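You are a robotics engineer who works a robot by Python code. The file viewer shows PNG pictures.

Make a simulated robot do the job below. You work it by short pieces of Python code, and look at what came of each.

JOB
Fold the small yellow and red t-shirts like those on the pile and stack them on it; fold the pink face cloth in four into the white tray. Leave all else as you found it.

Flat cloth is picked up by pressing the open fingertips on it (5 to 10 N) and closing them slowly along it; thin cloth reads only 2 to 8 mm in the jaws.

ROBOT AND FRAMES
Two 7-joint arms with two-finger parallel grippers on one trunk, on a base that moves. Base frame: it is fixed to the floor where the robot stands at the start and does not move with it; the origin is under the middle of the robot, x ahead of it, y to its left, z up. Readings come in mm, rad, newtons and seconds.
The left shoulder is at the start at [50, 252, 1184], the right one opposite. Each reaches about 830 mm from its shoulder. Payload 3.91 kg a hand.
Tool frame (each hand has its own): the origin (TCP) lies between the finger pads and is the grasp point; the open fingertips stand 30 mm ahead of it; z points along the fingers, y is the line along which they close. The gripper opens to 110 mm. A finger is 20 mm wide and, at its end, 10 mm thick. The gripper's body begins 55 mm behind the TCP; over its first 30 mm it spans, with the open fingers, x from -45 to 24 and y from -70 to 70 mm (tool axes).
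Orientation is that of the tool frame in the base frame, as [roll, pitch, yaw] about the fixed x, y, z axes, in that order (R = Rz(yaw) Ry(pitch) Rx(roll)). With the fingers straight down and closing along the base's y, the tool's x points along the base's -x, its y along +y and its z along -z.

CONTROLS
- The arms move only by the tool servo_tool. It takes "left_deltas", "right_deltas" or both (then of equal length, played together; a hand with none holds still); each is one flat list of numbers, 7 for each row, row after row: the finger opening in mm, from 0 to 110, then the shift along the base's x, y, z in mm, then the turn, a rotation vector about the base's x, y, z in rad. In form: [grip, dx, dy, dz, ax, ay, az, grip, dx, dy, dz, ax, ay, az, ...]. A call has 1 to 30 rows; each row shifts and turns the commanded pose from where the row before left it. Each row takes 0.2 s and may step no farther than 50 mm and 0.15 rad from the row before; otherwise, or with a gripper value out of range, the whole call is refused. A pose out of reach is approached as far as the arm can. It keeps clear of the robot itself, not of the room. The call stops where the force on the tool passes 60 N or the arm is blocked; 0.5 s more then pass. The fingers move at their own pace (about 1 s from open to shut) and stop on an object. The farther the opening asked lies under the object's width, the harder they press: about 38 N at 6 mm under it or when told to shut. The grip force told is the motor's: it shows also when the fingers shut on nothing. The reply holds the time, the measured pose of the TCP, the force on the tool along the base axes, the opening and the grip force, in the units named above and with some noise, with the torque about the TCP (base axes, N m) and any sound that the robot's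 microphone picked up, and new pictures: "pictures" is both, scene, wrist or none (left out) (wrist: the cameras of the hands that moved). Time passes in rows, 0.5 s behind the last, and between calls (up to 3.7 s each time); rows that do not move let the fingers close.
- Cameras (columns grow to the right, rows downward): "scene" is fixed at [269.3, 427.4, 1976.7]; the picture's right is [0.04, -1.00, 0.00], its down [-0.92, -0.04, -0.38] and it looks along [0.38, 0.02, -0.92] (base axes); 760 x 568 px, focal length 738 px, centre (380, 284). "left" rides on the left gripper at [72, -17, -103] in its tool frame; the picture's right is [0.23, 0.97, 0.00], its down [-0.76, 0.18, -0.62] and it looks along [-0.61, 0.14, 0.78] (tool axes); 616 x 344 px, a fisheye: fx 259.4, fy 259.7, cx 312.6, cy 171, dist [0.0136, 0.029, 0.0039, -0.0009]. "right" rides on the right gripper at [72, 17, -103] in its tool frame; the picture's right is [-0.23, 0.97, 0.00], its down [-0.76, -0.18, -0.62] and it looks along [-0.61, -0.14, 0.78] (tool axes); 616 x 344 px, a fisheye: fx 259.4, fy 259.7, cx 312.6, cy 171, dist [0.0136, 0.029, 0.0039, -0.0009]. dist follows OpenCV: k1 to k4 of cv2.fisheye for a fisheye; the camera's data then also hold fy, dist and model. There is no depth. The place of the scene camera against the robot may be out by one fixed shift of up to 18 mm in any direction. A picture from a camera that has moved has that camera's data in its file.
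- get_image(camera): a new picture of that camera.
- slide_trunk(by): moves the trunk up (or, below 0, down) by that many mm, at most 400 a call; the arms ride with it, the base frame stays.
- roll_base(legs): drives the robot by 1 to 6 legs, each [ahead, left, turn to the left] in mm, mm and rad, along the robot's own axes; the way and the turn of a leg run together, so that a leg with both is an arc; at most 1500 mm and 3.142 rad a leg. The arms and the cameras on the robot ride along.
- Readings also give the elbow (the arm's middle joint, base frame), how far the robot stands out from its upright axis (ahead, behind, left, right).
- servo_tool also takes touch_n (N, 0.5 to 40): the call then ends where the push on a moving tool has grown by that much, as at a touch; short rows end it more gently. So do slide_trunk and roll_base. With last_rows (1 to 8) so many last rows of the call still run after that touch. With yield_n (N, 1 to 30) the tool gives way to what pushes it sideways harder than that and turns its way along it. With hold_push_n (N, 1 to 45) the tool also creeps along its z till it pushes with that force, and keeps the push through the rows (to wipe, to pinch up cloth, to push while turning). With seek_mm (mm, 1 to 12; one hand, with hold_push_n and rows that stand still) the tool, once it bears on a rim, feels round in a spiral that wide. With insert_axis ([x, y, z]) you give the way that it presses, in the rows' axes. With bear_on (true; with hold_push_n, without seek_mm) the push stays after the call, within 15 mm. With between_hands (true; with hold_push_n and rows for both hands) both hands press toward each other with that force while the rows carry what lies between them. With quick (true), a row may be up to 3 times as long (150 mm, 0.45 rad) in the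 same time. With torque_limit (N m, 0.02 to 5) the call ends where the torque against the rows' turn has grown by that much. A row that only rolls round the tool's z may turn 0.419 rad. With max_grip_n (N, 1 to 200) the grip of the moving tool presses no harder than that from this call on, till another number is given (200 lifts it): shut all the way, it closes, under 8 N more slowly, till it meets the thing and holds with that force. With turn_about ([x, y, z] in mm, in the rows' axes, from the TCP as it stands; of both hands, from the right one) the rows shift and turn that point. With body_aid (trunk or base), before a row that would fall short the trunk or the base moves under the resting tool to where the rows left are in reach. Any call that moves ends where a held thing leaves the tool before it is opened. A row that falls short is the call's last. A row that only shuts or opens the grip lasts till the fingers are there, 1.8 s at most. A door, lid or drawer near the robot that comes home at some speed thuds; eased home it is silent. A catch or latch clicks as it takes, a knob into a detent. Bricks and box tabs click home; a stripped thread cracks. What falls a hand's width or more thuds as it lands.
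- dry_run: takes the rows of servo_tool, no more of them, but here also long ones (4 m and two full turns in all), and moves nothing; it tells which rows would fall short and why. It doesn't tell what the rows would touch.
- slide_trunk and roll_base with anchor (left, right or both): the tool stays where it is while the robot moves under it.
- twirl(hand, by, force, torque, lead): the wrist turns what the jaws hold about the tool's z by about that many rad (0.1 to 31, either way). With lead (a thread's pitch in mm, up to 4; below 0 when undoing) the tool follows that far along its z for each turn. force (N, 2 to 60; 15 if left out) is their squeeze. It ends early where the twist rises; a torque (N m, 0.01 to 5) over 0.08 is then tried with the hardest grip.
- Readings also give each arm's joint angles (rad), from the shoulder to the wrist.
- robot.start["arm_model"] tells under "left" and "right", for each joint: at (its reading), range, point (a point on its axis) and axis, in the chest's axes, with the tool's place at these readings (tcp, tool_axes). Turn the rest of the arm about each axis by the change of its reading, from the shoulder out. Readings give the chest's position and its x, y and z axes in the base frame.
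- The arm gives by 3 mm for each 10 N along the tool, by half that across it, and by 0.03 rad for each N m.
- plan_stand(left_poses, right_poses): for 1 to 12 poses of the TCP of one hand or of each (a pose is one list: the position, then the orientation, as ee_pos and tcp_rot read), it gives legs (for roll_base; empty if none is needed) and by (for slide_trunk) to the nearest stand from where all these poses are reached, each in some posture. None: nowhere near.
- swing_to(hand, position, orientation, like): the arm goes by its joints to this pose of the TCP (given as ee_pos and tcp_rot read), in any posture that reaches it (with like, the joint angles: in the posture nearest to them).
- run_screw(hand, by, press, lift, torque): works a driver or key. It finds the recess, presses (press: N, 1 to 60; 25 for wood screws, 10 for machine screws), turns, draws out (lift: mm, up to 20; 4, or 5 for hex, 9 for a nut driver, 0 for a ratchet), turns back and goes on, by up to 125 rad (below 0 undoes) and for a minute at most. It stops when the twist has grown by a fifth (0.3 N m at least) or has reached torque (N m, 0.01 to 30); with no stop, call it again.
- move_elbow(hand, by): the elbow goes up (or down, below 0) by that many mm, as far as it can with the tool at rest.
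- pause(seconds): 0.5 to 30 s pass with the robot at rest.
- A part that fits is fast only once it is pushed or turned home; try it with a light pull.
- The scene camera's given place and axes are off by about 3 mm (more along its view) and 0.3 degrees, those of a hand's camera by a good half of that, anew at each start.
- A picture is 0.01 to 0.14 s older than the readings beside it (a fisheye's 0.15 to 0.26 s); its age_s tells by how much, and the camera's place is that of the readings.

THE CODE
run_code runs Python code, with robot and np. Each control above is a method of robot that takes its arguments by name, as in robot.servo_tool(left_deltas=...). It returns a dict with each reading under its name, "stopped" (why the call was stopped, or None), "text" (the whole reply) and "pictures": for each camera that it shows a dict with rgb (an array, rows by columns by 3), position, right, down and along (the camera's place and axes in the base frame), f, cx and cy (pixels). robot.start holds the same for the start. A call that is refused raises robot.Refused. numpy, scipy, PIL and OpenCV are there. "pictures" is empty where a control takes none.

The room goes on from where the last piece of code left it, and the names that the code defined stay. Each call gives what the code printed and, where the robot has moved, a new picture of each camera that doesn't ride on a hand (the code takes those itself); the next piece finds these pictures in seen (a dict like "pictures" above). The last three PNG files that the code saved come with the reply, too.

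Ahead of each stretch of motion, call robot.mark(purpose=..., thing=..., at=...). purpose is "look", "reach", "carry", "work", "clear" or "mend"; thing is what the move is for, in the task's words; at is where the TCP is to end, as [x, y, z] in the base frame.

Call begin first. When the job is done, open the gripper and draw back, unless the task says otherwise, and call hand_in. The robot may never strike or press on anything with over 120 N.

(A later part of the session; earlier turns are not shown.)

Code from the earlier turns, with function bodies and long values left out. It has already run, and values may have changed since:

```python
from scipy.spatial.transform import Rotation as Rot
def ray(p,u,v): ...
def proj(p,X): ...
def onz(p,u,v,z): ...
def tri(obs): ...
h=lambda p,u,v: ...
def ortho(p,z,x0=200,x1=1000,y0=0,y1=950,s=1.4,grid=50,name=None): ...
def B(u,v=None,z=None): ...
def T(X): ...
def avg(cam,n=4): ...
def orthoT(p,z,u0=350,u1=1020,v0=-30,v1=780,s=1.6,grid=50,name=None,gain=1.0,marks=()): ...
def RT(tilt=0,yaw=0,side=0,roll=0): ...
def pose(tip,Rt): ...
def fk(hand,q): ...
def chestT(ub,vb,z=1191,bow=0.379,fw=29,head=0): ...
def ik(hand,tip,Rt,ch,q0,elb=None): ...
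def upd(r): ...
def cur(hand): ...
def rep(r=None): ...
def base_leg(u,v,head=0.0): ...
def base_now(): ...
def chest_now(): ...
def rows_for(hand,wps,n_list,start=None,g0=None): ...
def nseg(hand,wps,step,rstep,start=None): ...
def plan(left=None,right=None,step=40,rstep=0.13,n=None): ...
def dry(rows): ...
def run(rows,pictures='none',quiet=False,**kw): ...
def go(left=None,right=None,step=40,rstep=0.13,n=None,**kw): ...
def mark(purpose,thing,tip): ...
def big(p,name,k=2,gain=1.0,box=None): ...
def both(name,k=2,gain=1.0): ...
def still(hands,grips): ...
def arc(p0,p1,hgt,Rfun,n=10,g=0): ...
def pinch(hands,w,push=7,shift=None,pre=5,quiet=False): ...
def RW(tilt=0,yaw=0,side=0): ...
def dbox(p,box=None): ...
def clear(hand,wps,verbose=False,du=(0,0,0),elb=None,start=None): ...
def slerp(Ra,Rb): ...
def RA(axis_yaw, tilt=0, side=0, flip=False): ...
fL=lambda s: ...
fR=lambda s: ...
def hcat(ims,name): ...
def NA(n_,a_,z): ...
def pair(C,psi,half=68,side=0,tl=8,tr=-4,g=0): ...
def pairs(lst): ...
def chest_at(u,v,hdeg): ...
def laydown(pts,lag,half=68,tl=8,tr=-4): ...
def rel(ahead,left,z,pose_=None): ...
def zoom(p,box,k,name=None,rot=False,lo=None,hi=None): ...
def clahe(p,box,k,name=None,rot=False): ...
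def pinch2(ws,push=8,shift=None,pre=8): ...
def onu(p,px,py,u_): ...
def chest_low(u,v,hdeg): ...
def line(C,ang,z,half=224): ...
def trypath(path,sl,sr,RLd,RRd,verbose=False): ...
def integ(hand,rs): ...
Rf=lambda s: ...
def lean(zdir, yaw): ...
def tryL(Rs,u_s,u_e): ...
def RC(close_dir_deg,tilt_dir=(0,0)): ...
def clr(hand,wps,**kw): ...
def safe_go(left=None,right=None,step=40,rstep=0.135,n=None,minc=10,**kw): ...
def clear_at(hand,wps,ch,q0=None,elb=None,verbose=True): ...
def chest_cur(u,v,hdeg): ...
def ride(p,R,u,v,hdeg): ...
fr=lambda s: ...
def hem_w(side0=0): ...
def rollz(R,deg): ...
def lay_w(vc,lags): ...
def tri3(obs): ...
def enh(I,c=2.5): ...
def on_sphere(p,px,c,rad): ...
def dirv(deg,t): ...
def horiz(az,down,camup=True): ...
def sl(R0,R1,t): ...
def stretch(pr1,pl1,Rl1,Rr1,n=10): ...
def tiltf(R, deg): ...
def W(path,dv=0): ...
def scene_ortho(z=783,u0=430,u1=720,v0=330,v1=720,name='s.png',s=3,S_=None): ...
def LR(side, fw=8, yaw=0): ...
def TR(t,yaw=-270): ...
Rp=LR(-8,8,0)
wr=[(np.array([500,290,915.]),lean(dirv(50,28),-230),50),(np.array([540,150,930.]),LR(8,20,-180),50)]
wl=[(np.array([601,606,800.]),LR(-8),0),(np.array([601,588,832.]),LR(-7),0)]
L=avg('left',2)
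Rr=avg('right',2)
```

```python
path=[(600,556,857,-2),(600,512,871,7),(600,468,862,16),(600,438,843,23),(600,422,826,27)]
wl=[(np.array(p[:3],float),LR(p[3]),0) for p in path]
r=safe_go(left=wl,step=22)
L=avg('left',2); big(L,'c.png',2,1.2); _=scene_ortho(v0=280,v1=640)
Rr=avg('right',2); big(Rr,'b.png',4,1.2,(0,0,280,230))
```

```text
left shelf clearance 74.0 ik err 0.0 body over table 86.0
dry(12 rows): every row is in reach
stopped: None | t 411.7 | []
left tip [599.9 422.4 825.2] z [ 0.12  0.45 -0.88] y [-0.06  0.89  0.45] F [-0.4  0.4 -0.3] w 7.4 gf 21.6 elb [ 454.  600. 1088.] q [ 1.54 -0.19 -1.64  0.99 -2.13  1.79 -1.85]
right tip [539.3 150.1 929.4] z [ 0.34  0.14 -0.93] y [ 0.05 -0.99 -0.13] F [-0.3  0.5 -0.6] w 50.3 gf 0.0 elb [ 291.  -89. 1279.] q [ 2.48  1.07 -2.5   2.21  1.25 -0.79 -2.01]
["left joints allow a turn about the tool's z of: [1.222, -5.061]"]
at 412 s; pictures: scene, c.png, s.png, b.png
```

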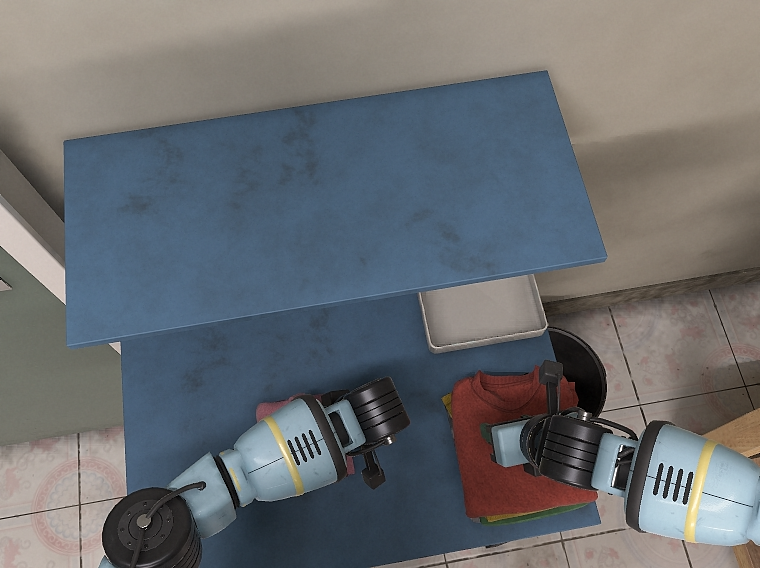

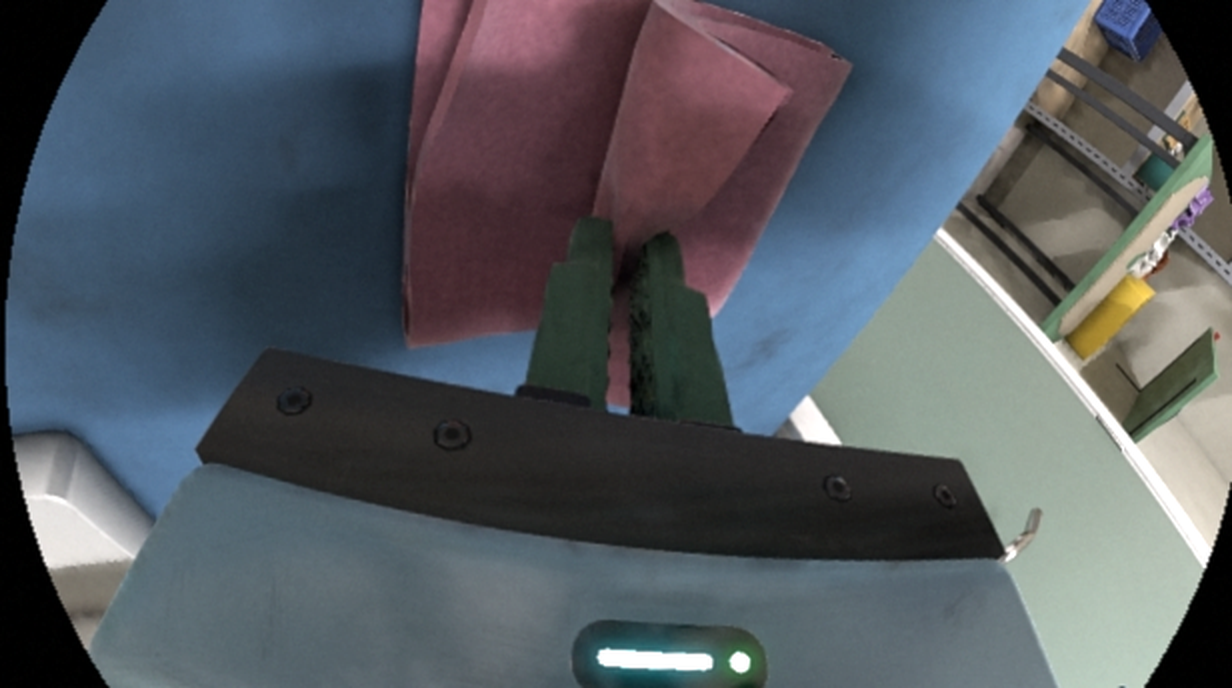

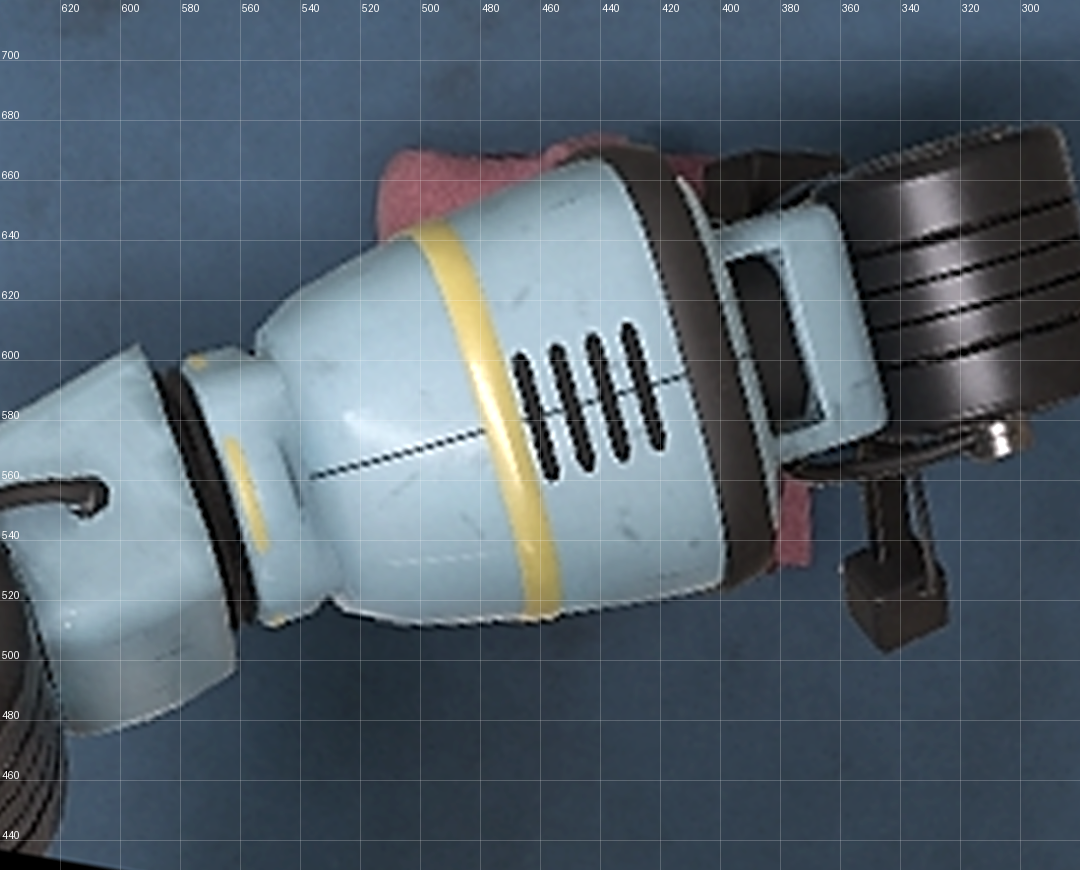

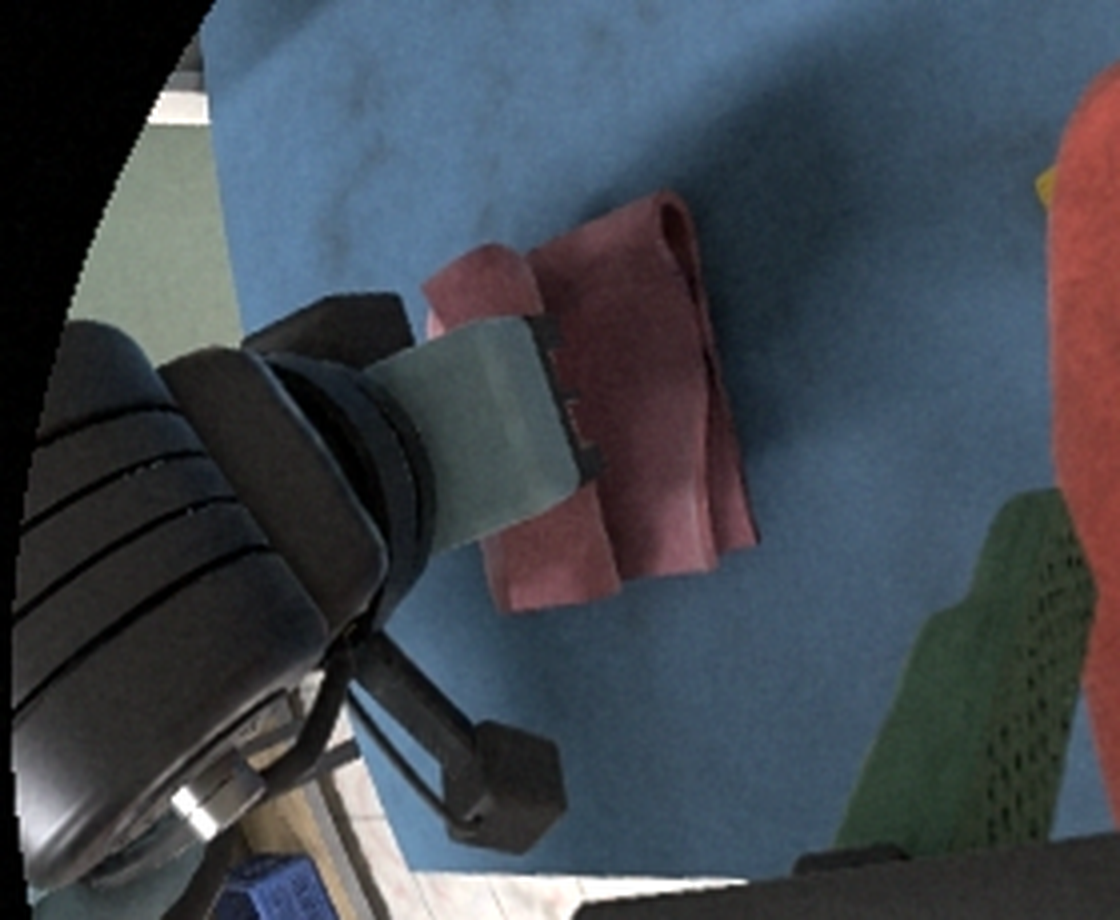

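```python
wl=[(np.array([600,411,816.]),LR(22),0),(np.array([600,404,809.]),LR(16),0)]
r=safe_go(left=wl,step=10,quiet=True)
mark('clear','pink face cloth',(600,404,810))
r=safe_go(left=[(np.array([600,404,810.]),LR(15),30),(np.array([600,404,812.]),LR(14),48)],step=1)
L=avg('left',2); big(L,'c.png',2,1.2)
Rr=avg('right',2); big(Rr,'b.png',4,1.2,(0,0,280,230))
```

```text
left shelf clearance 91.0 ik err 0.0 body over table 85.0
dry(4 rows): every row is in reach
["left joints allow a turn about the tool's z of: [1.222, -5.061]"]
left shelf clearance 90.0 ik err 0.0 body over table 91.0
dry(5 rows): every row is in reach
stopped: None | t 414.4 | []
left tip [600.4 403.7 812.2] z [ 0.14  0.24 -0.96] y [-0.03  0.97  0.24] F [-0.4 -0.2  0.1] w 47.4 gf 0.2 elb [ 461.  634. 1078.] q [ 1.51 -0.08 -1.58  1.14 -2.14  1.63 -1.83]
right tip [539.4 150.5 929.5] z [ 0.34  0.14 -0.93] y [ 0.05 -0.99 -0.13] F [-0.4  0.8 -1. ] w 50.3 gf 0.0 elb [ 289.  -89. 1279.] q [ 2.48  1.07 -2.5   2.21  1.25 -0.79 -2.01]
["left joints allow a turn about the tool's z of: [1.222, -5.061]"]
at 414 s; pictures: scene, c.png, b.png
```

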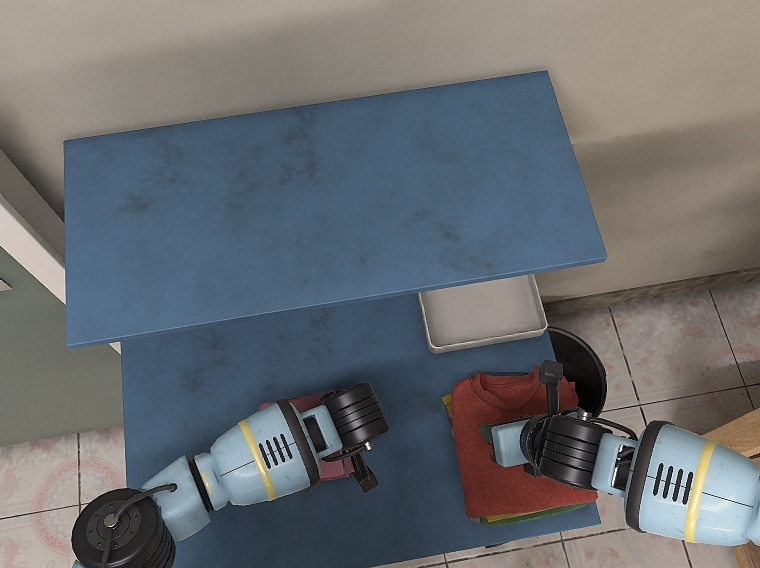

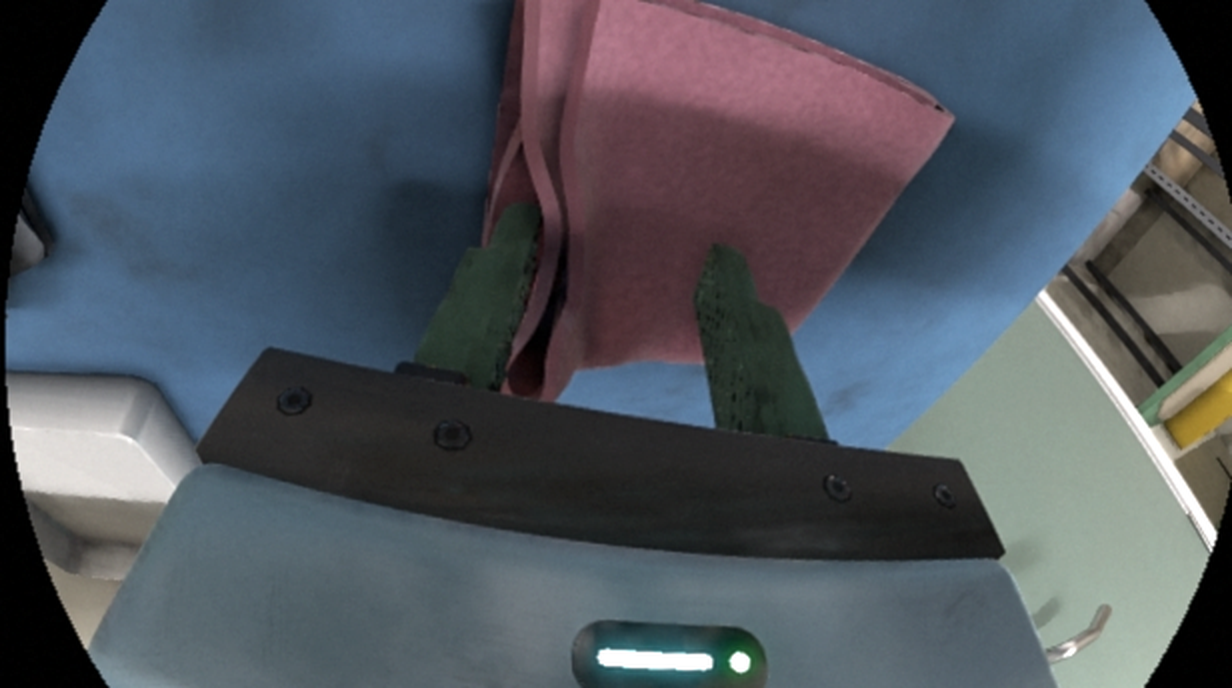

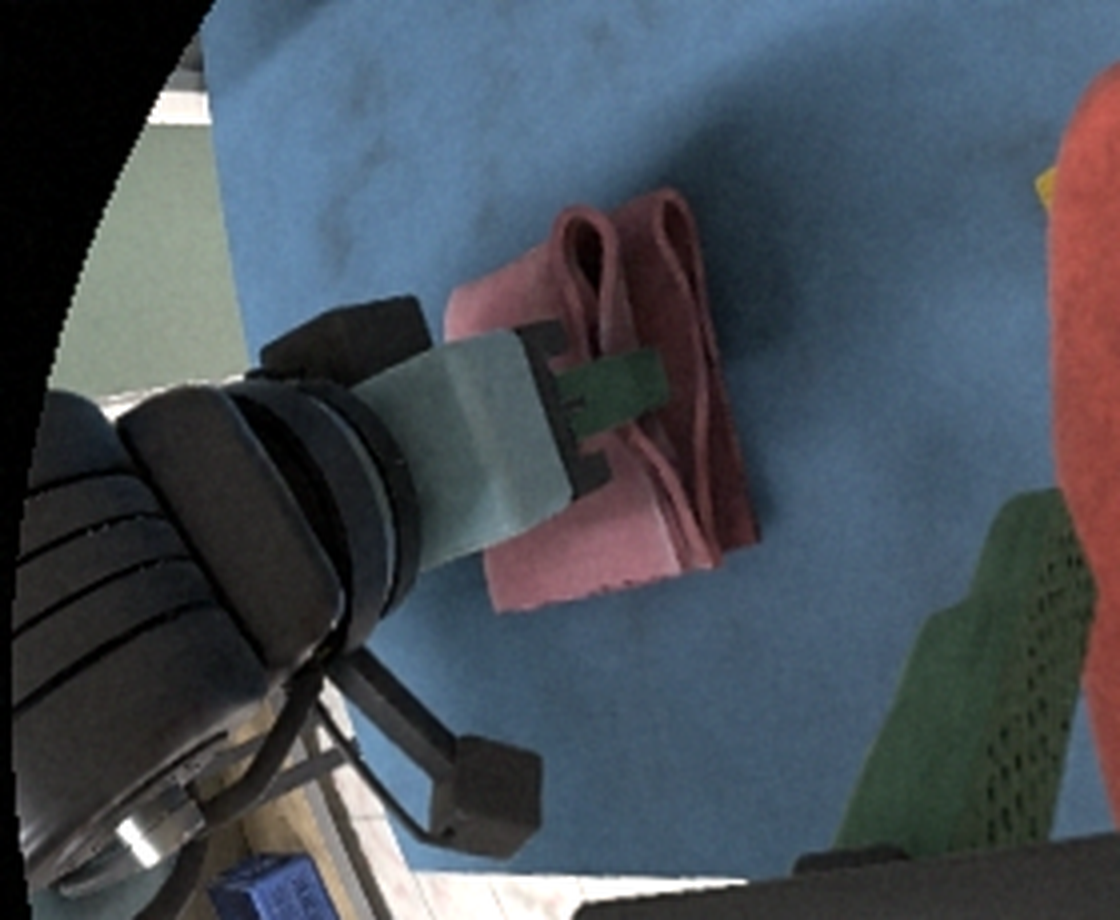

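```python
wl=[(np.array([600,380,811.]),LR(12),48),(np.array([600,352,812.]),LR(9),48),(np.array([596,340,835.]),LR(7),48),(np.array([585,360,875.]),LR(4),48)]
mark('clear','pink face cloth',(540,640,920))
r=safe_go(left=wl,step=15,quiet=True)
pr,Rr_=cur('right')
wl=[(np.array([565,480,905.]),LR(0),48),(np.array([545,640,925.]),LR(-3),48)]
wr=[(np.array([555,190,925.]),LR(9,19,-180),50),(np.array([590,340,865.]),LR(12,15,-180),50)]
mark('reach','pink face cloth, folded',(600,385,790))
r=safe_go(left=wl,right=wr,step=40)
S=avg('scene',2); _=scene_ortho(z=790,v0=280,v1=640,S_=S)
Rr=avg('right',2); big(Rr,'b.png',2,1.2)
orthoT(Rr,785,500,700,330,530,5,20,'c.png',1.2)
```

```text
left shelf clearance 84.0 ik err 0.0 body over table 96.0
dry(10 rows): every row is in reach
["left joints allow a turn about the tool's z of: [1.222, -5.061]"]
left shelf clearance 97.0 ik err 0.0 body over table 183.0
right shelf clearance 85.0 ik err 0.0 body over table 140.0
dry(9 rows): every row is in reach
stopped: None | t 419.1 | []
left tip [545.1 639.5 925. ] z [ 0.14 -0.06 -0.99] y [ 0.01  1.   -0.06] F [ 0.2  0.6 -0.1] w 47.4 gf 0.0 elb [ 387.  933. 1119.] q [ 1.5   0.88 -1.29  2.13 -1.92  1.57 -1.92]
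right tip [590.8 341.3 864.7] z [ 0.25  0.21 -0.95] y [ 0.05 -0.98 -0.2 ] F [ 0.   0.5 -0.8] w 50.3 gf 0.1 elb [ 433.   38. 1208.] q [ 1.97  0.55 -2.06  1.88  1.23 -0.86 -1.73]
["left joints allow a turn about the tool's z of: [1.047, -5.061]", "right joints allow a turn about the tool's z of: [5.934, -1.396]"]
at 419 s; pictures: scene, s.png, b.png, c.png
```

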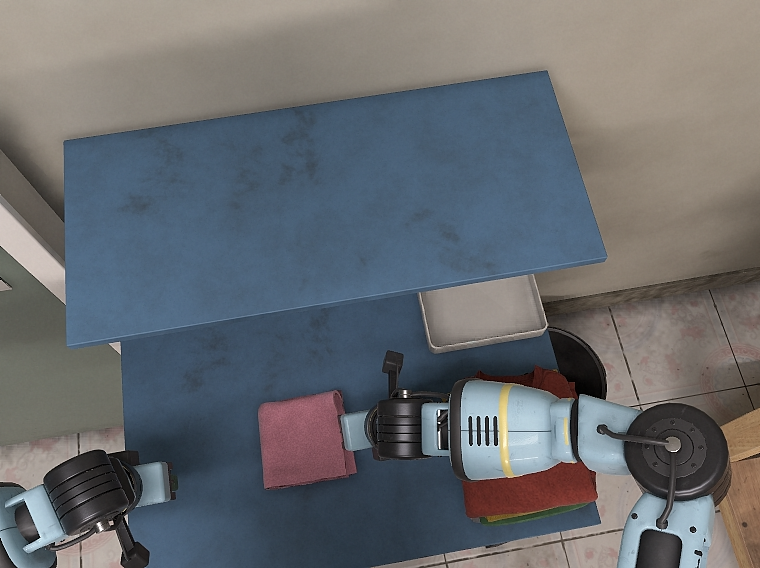

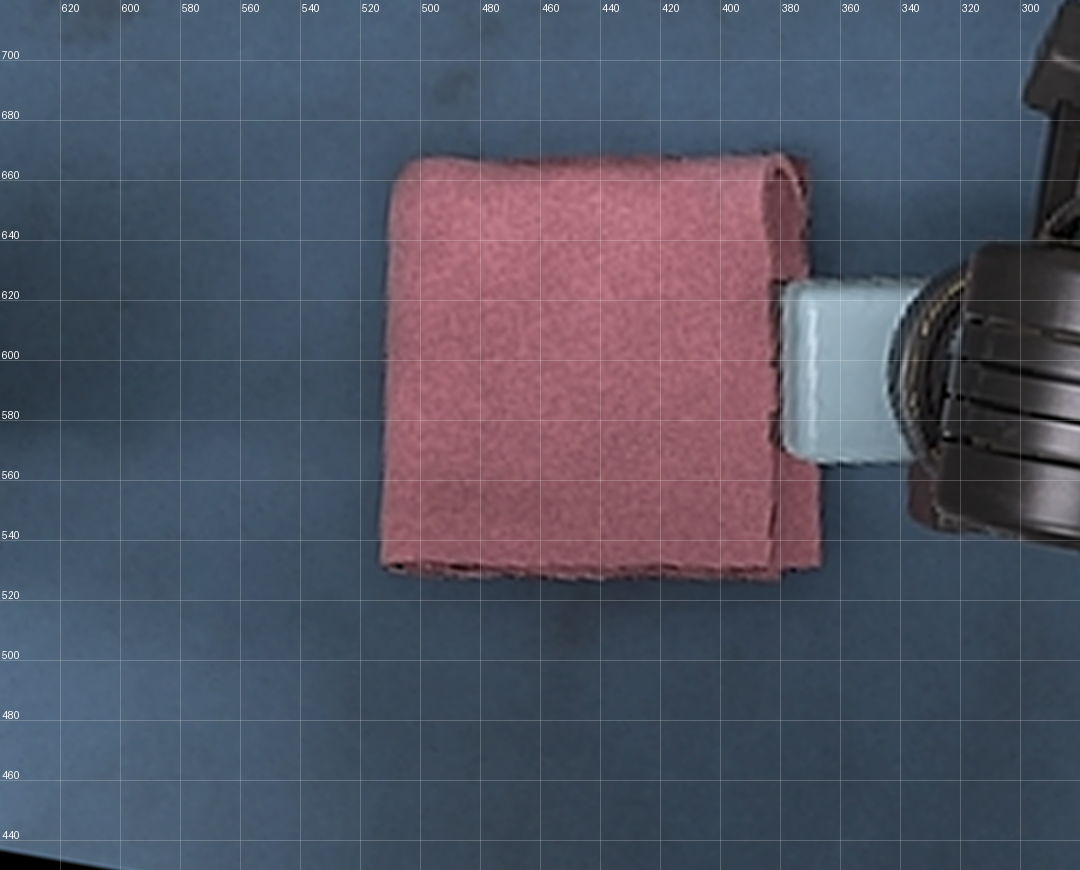

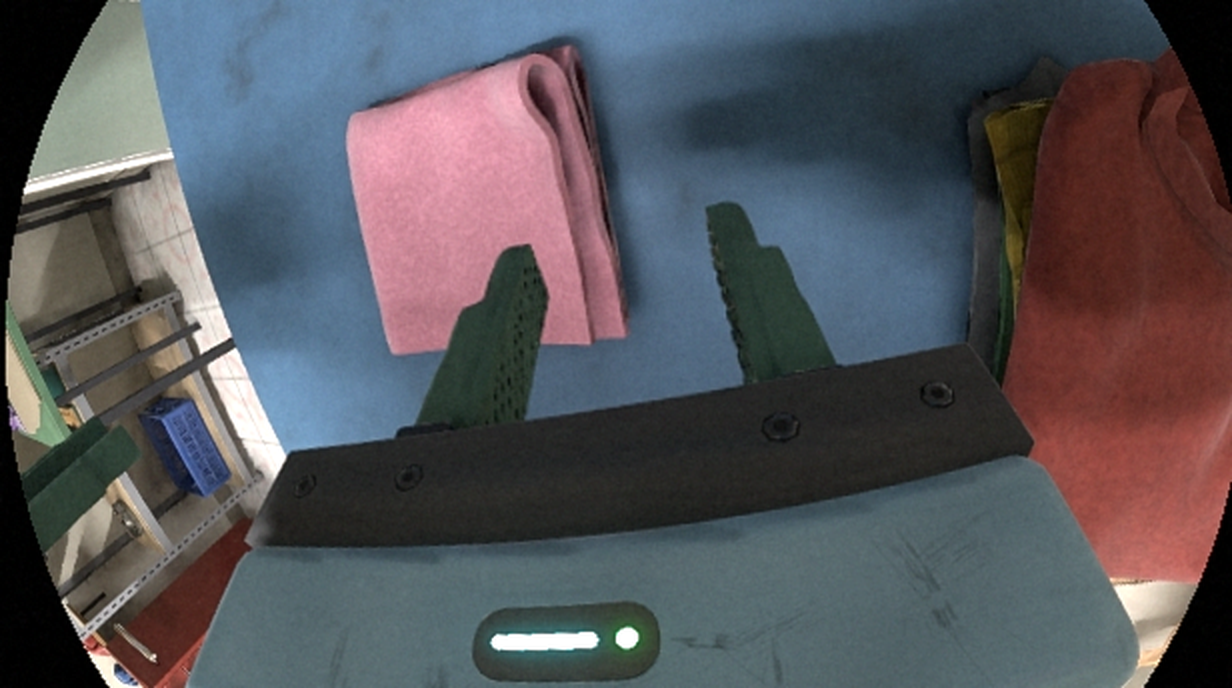

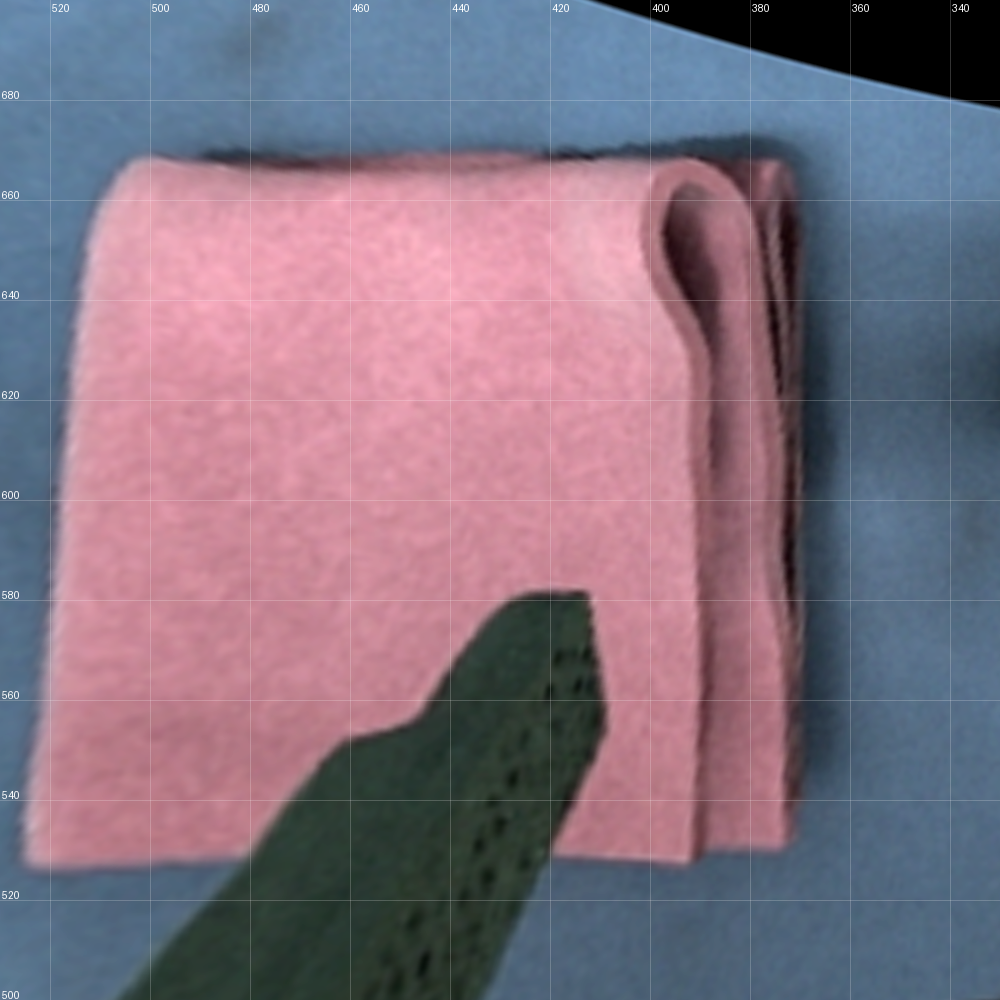

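```python
Rp=LR(12,13,-180)
r=safe_go(right=[(np.array([595,380,825.]),Rp,52),(np.array([597,387.5,798.]),Rp,52)],step=20)
Rr=avg('right',2); big(Rr,'c.png',2,1.2)
r=pinch2({'right':52},push=9,shift={'right':(0,1,0)},pre=8)
Rr=avg('right',2); big(Rr,'b.png',2,1.2); _=scene_ortho(z=790,v0=280,v1=640)
```

```text
right shelf clearance 107.0 ik err 0.0 body over table 75.0
dry(5 rows): every row is in reach
stopped: None | t 420.6 | []
left tip [545.1 639.  925.2] z [ 0.14 -0.06 -0.99] y [ 0.01  1.   -0.06] F [-0.3  0.3  0.2] w 47.4 gf 0.1 elb [ 388.  931. 1118.] q [ 1.5   0.87 -1.29  2.13 -1.92  1.57 -1.91]
right tip [596.5 386.  797.7] z [ 0.22  0.21 -0.95] y [ 0.05 -0.98 -0.2 ] F [-0.1  0.7 -0.8] w 50.3 gf 0.1 elb [ 454.   91. 1164.] q [ 1.83  0.37 -2.08  1.68  1.2  -0.8  -1.71]
["right joints allow a turn about the tool's z of: [5.76, -1.396]"]
stopped: None | t 425.2 | []
left tip [544.7 638.7 925.4] z [ 0.14 -0.06 -0.99] y [ 0.01  1.   -0.06] F [-0.4  0.3 -0.1] w 47.4 gf 0.1 elb [ 388.  931. 1118.] q [ 1.5   0.87 -1.29  2.13 -1.92  1.57 -1.91]
right tip [601.6 414.1 787.2] z [ 0.23  0.21 -0.95] y [ 0.04 -0.98 -0.21] F [-0.9 -2.5 11.2] w 12.6 gf 33.7 elb [ 460.  117. 1150.] q [ 1.78  0.29 -2.06  1.59  1.19 -0.81 -1.68]
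["right joints allow a turn about the tool's z of: [5.76, -1.396]"]
at 426 s; pictures: scene, c.png, b.png, s.png
```

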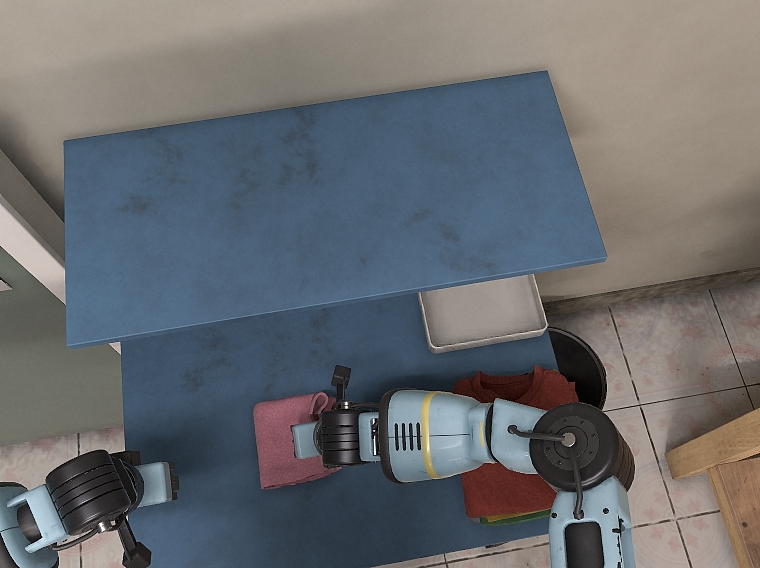

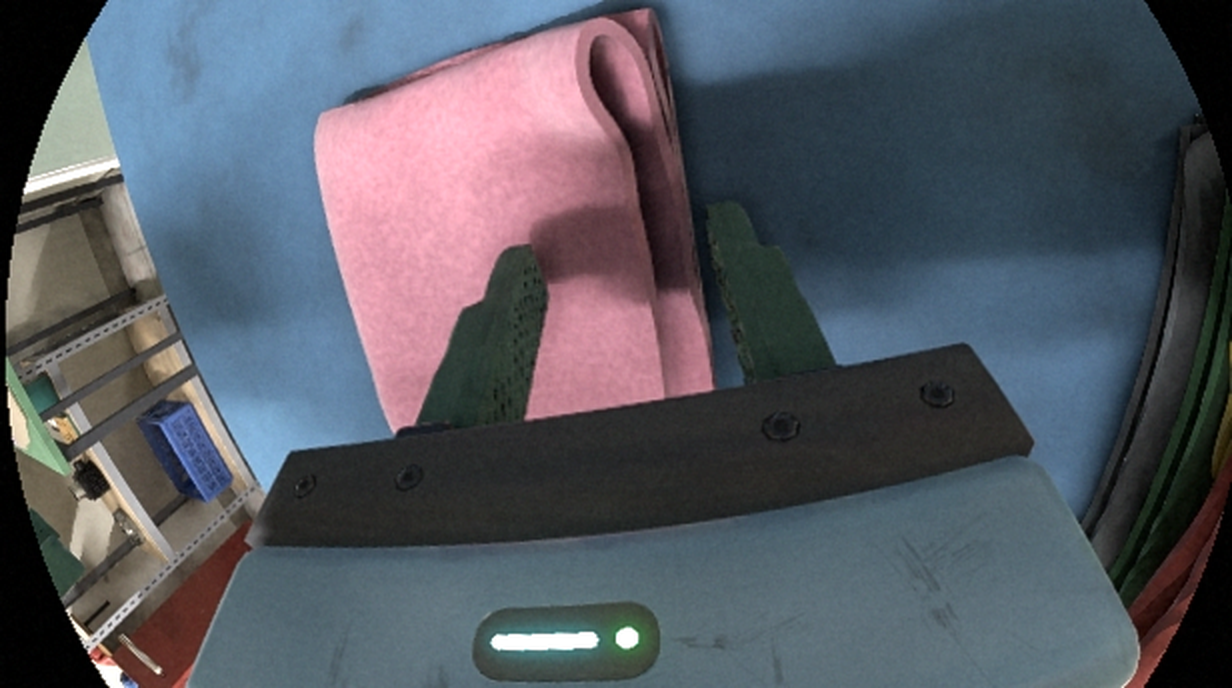

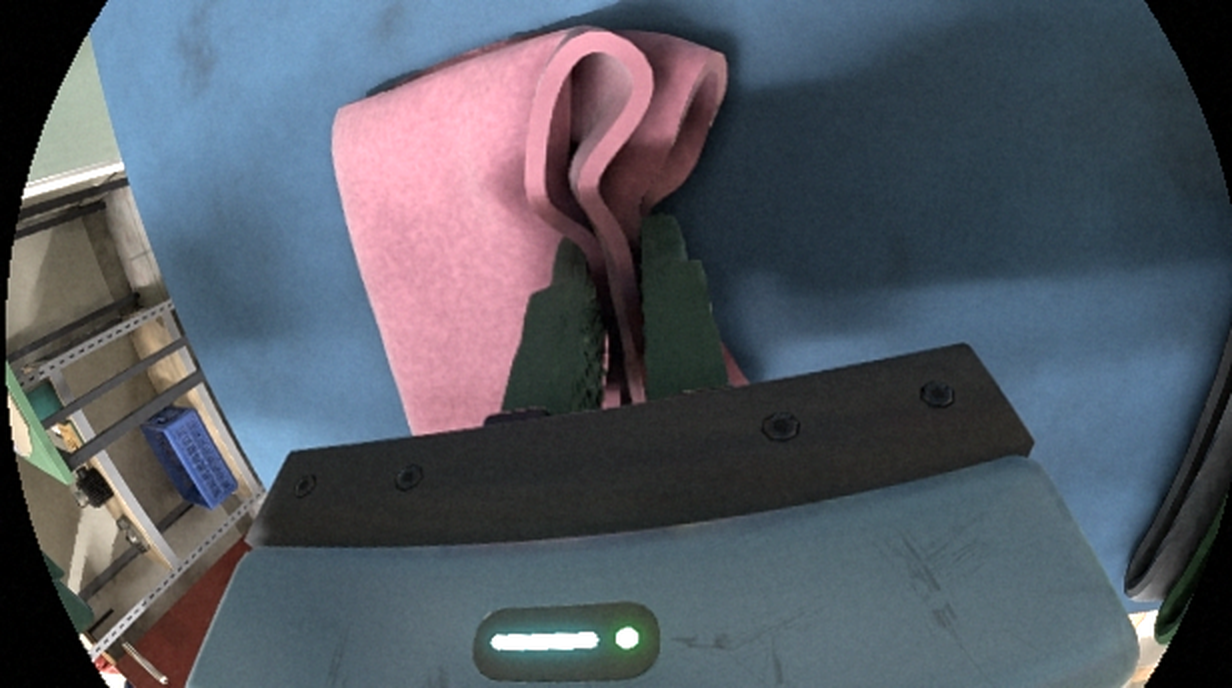

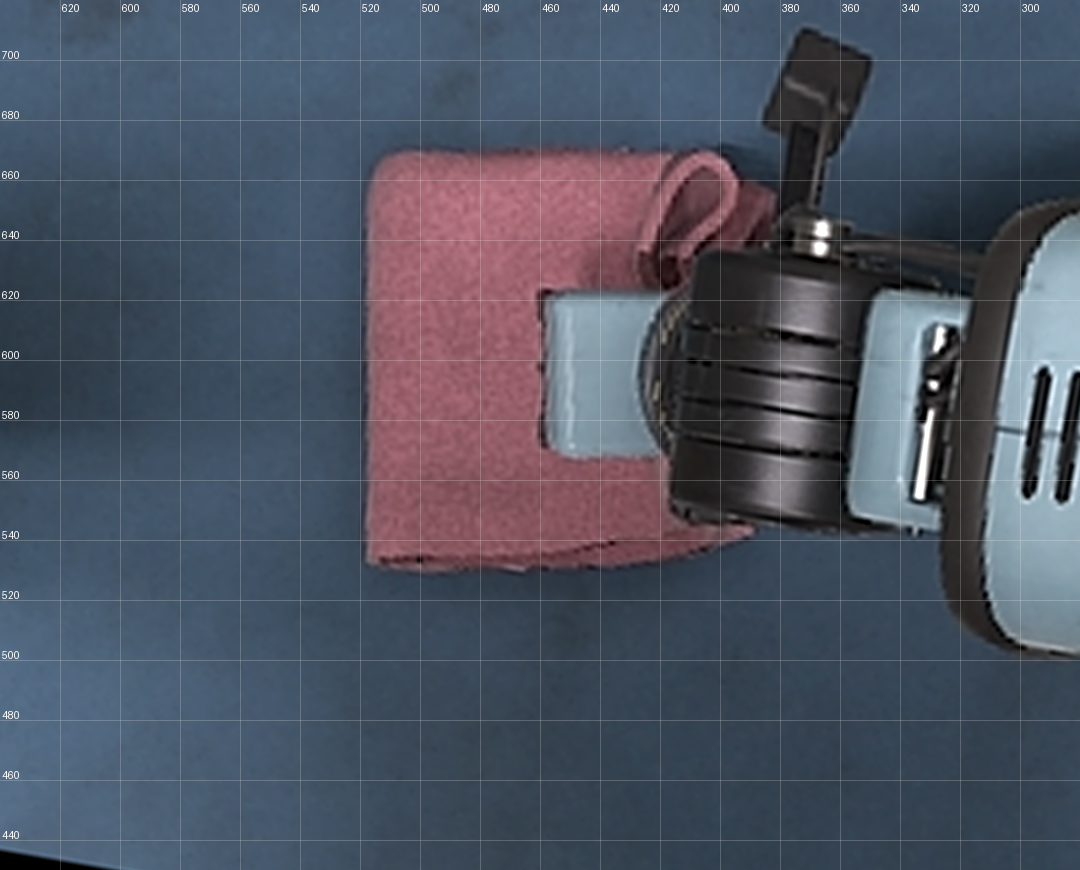

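```python
mark('carry','pink face cloth, folded',(795,114,800))
r=safe_go(right=[(np.array([601,420,808.]),LR(14,13,-180),0),(np.array([601,440,850.]),LR(20,14,-180),0)],step=15)
Rr=avg('right',2); big(Rr,'b.png',2,1.2); _=scene_ortho(z=790,v0=280,v1=640)
L=avg('left',2); big(L,'c.png',4,1.2,(0,0,300,250))
```

```text
right shelf clearance 98.0 ik err 0.0 body over table 82.0
dry(6 rows): every row is in reach
stopped: None | t 428.0 | []
left tip [545.1 639.1 925.2] z [ 0.14 -0.06 -0.99] y [ 0.01  1.   -0.06] F [-0.3  0.3 -0.6] w 47.4 gf 0.0 elb [ 388.  931. 1118.] q [ 1.5   0.87 -1.29  2.13 -1.92  1.57 -1.91]
right tip [600.1 440.4 844.2] z [ 0.22  0.34 -0.92] y [ 0.09 -0.94 -0.33] F [-0.   0.8 -1.2] w 11.8 gf 30.5 elb [ 458.  100. 1171.] q [ 1.84  0.35 -1.97  1.68  1.26 -0.78 -1.74]
["right joints allow a turn about the tool's z of: [5.76, -1.396]"]
at 428 s; pictures: scene, b.png, s.png, c.png
```

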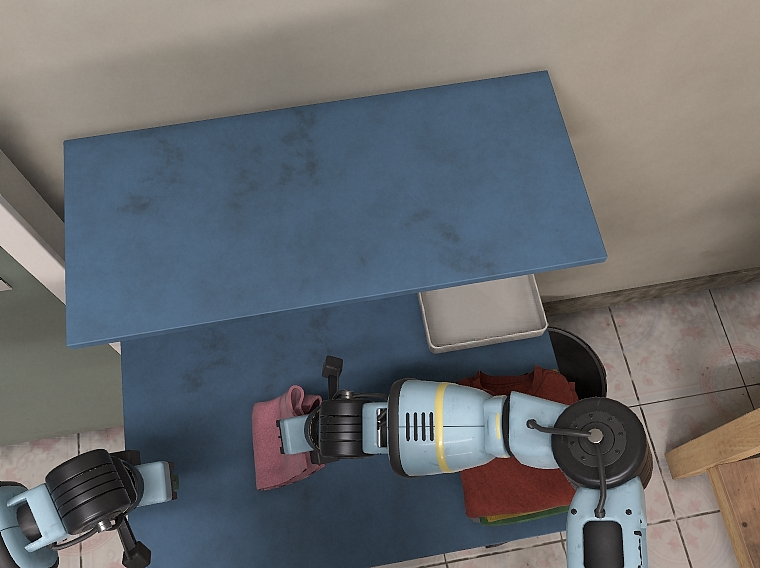

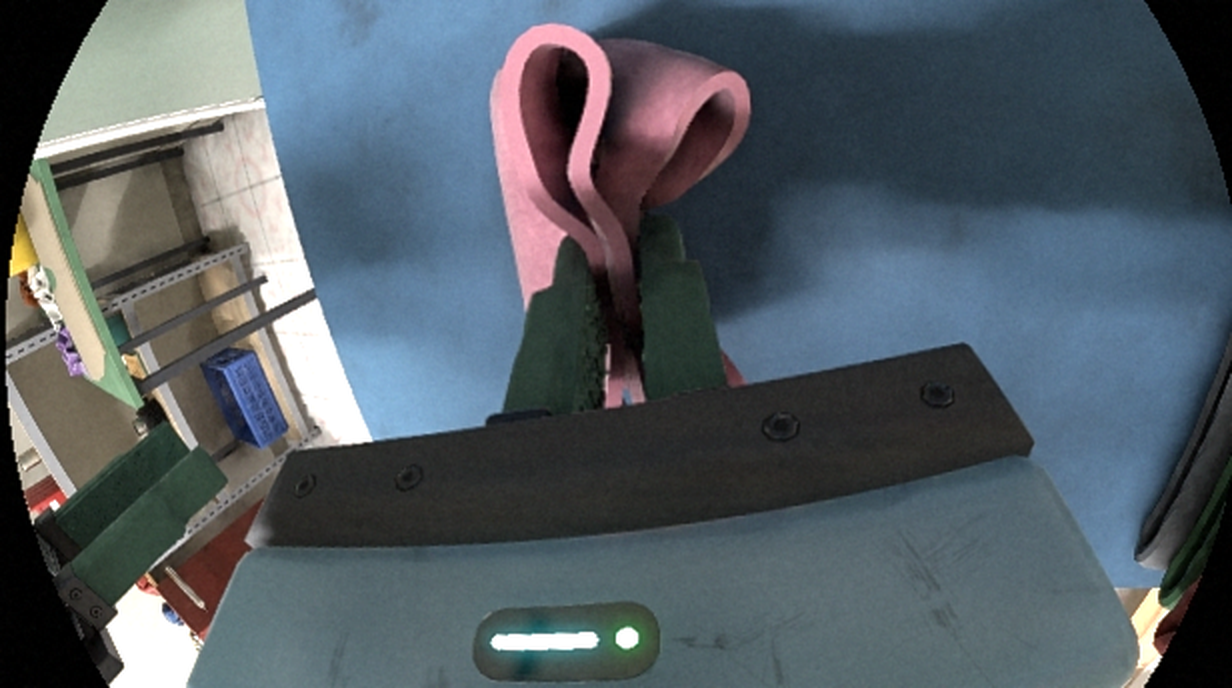

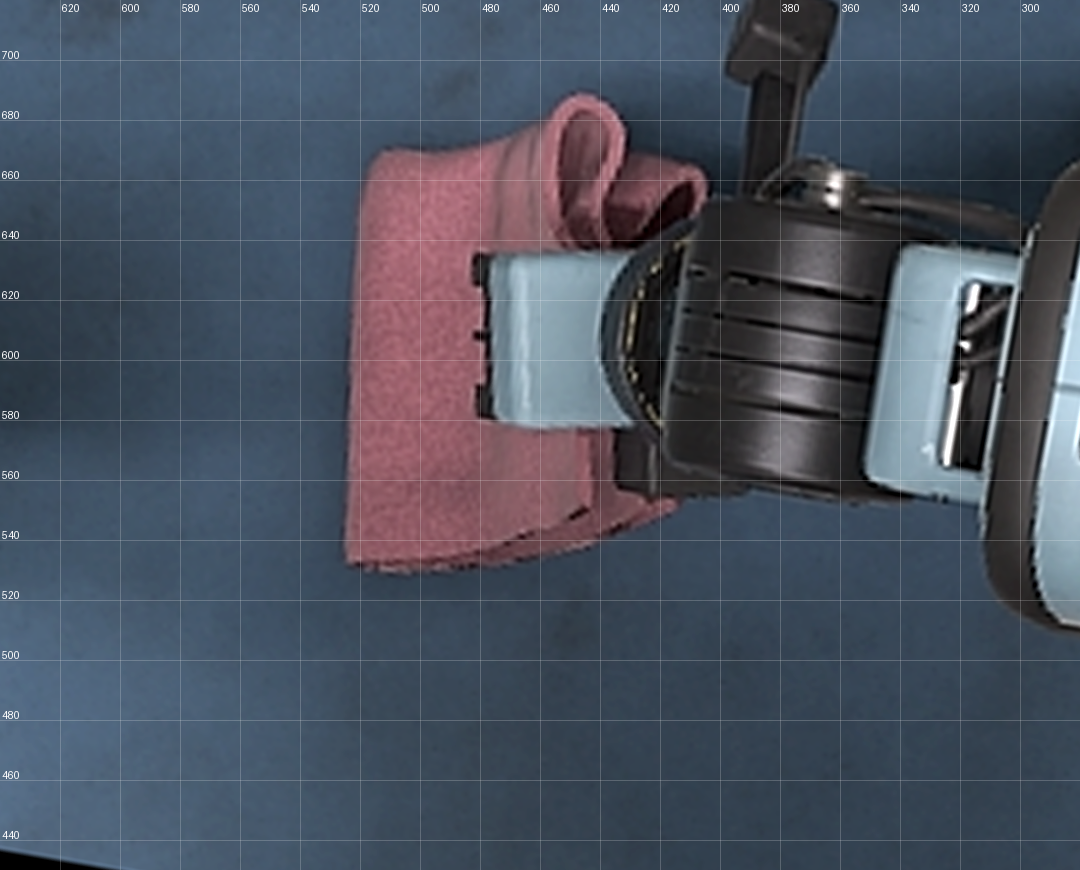

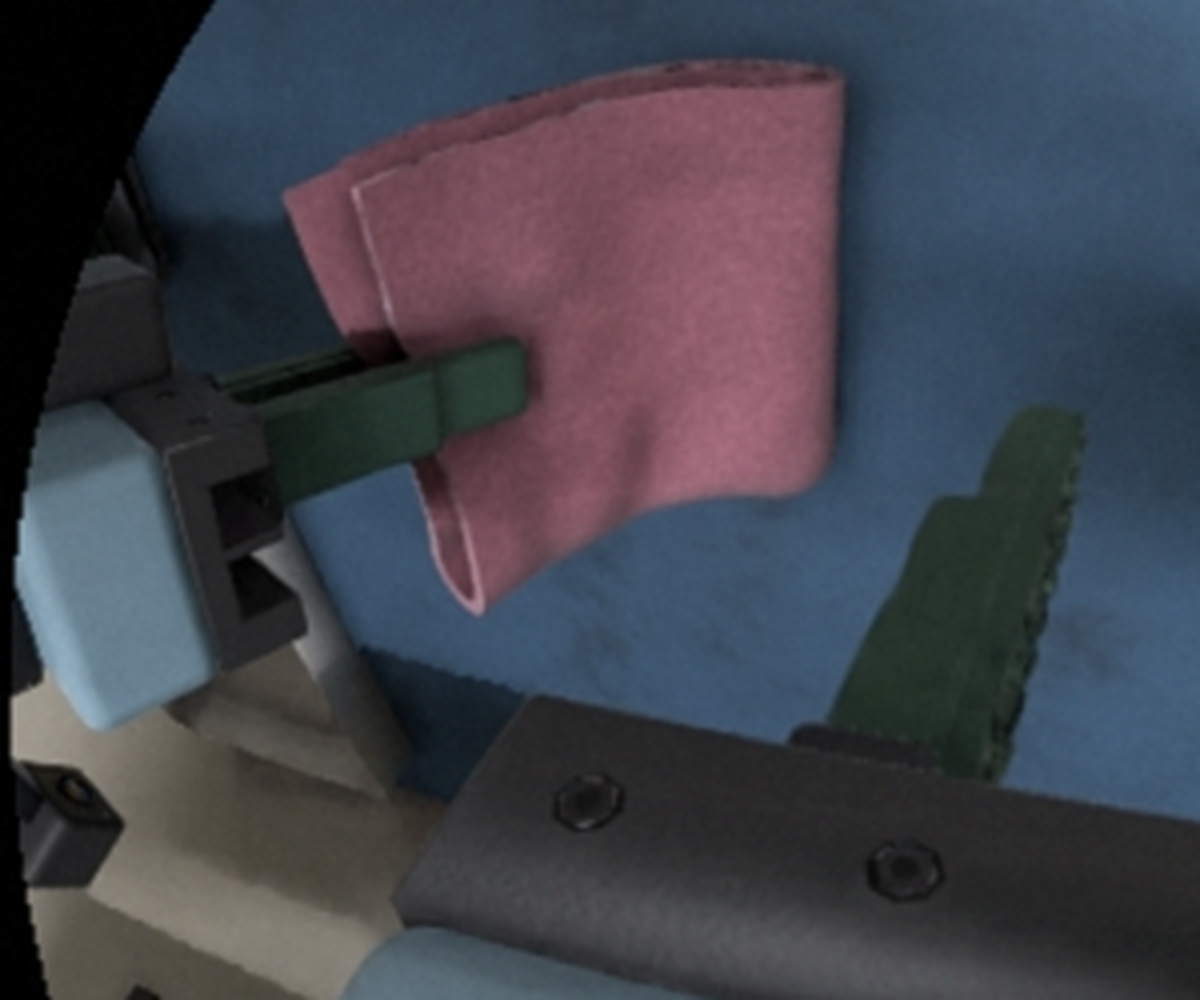

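```python
def Rzd(d): return Rot.from_euler('z',d,degrees=True).as_matrix()
def RQ(t,yaw=-90): return Rzd(yaw+90)@tiltf(Rzd(-90)@Rp,t-12)
print(RQ(12,0).round(2),Rp.round(2),RQ(70).round(2))
carry=[((604,460,892),RQ(26,-3)),((630,450,925),RQ(34,-22)),((690,400,936),RQ(48,-52)),((770,300,936),RQ(62,-78)),((830,190,932),RQ(68)),((850,116,926),RQ(68))]
down=[((858,116,895),RQ(60)),((842,116,860),RQ(48)),((815,116,828),RQ(35)),((800,116,812),RQ(28)),((801,116,799),RQ(25))]
wr=[(np.array(p,float),R,0) for p,R in carry+down]
clear_at('right',wr,chest_cur(107.5,455,-2))
S=avg('scene',3)
orthoT(S,808,660,960,-20,260,3.5,20,'s.png',1.0)
rows=plan(right=wr[:6],step=35); dry(rows)
```

```text
[[ 0.97  0.05  0.22]
 [ 0.   -0.98  0.21]
 [ 0.22 -0.2  -0.95]] [[ 0.97  0.05  0.22]
 [ 0.   -0.98  0.21]
 [ 0.22 -0.2  -0.95]] [[-0.19 -0.35  0.92]
 [-0.97 -0.05 -0.22]
 [ 0.12 -0.94 -0.33]]
  right [604. 460. 892.] clr 70 err 0.0 [ 1.88  0.38 -1.89  1.74  1.28 -0.77 -1.63] elb [ 456.   91. 1185.]
  right [630. 450. 925.] clr 56 err 0.0 [ 1.83  0.45 -1.78  1.82  1.01 -0.84 -1.17] elb [ 447.   70. 1173.]
  right [690. 400. 936.] clr 45 err 0.0 [ 1.63  0.51 -1.62  1.84  0.49 -1.03 -0.59] elb [ 429.   52. 1120.]
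  right [770. 300. 936.] clr 35 err 0.0 [ 1.51  0.52 -1.54  1.66  0.1  -1.14 -0.23] elb [ 416.   48. 1088.]
  right [830. 190. 932.] clr 34 err 0.0 [ 1.49  0.56 -1.51  1.4  -0.02 -1.03 -0.1 ] elb [ 408.   38. 1085.]
  right [850. 116. 926.] clr 40 err 0.0 [ 1.5   0.64 -1.51  1.29 -0.   -0.83 -0.11] elb [ 396.   14. 1093.]
  right [858. 116. 895.] clr 37 err 0.0 [ 1.53  0.58 -1.54  1.16  0.21 -0.78 -0.27] elb [ 409.   32. 1095.]
  right [842. 116. 860.] clr 33 err 0.0 [ 1.55  0.55 -1.57  1.09  0.51 -0.82 -0.51] elb [ 416.   41. 1099.]
  right [815. 116. 828.] clr 29 err 0.0 [ 1.55  0.52 -1.56  1.03  0.77 -0.92 -0.75] elb [ 421.   50. 1099.]
  right [800. 116. 812.] clr 29 err 0.0 [ 1.55  0.49 -1.56  0.97  0.89 -0.98 -0.87] elb [ 425.   59. 1097.]
  right [801. 116. 799.] clr 33 err 0.0 [ 1.54  0.43 -1.55  0.86  0.94 -0.99 -0.96] elb [ 431.   76. 1092.]
dry(22 rows): every row is in reach
at 428 s; pictures: scene, s.png
```

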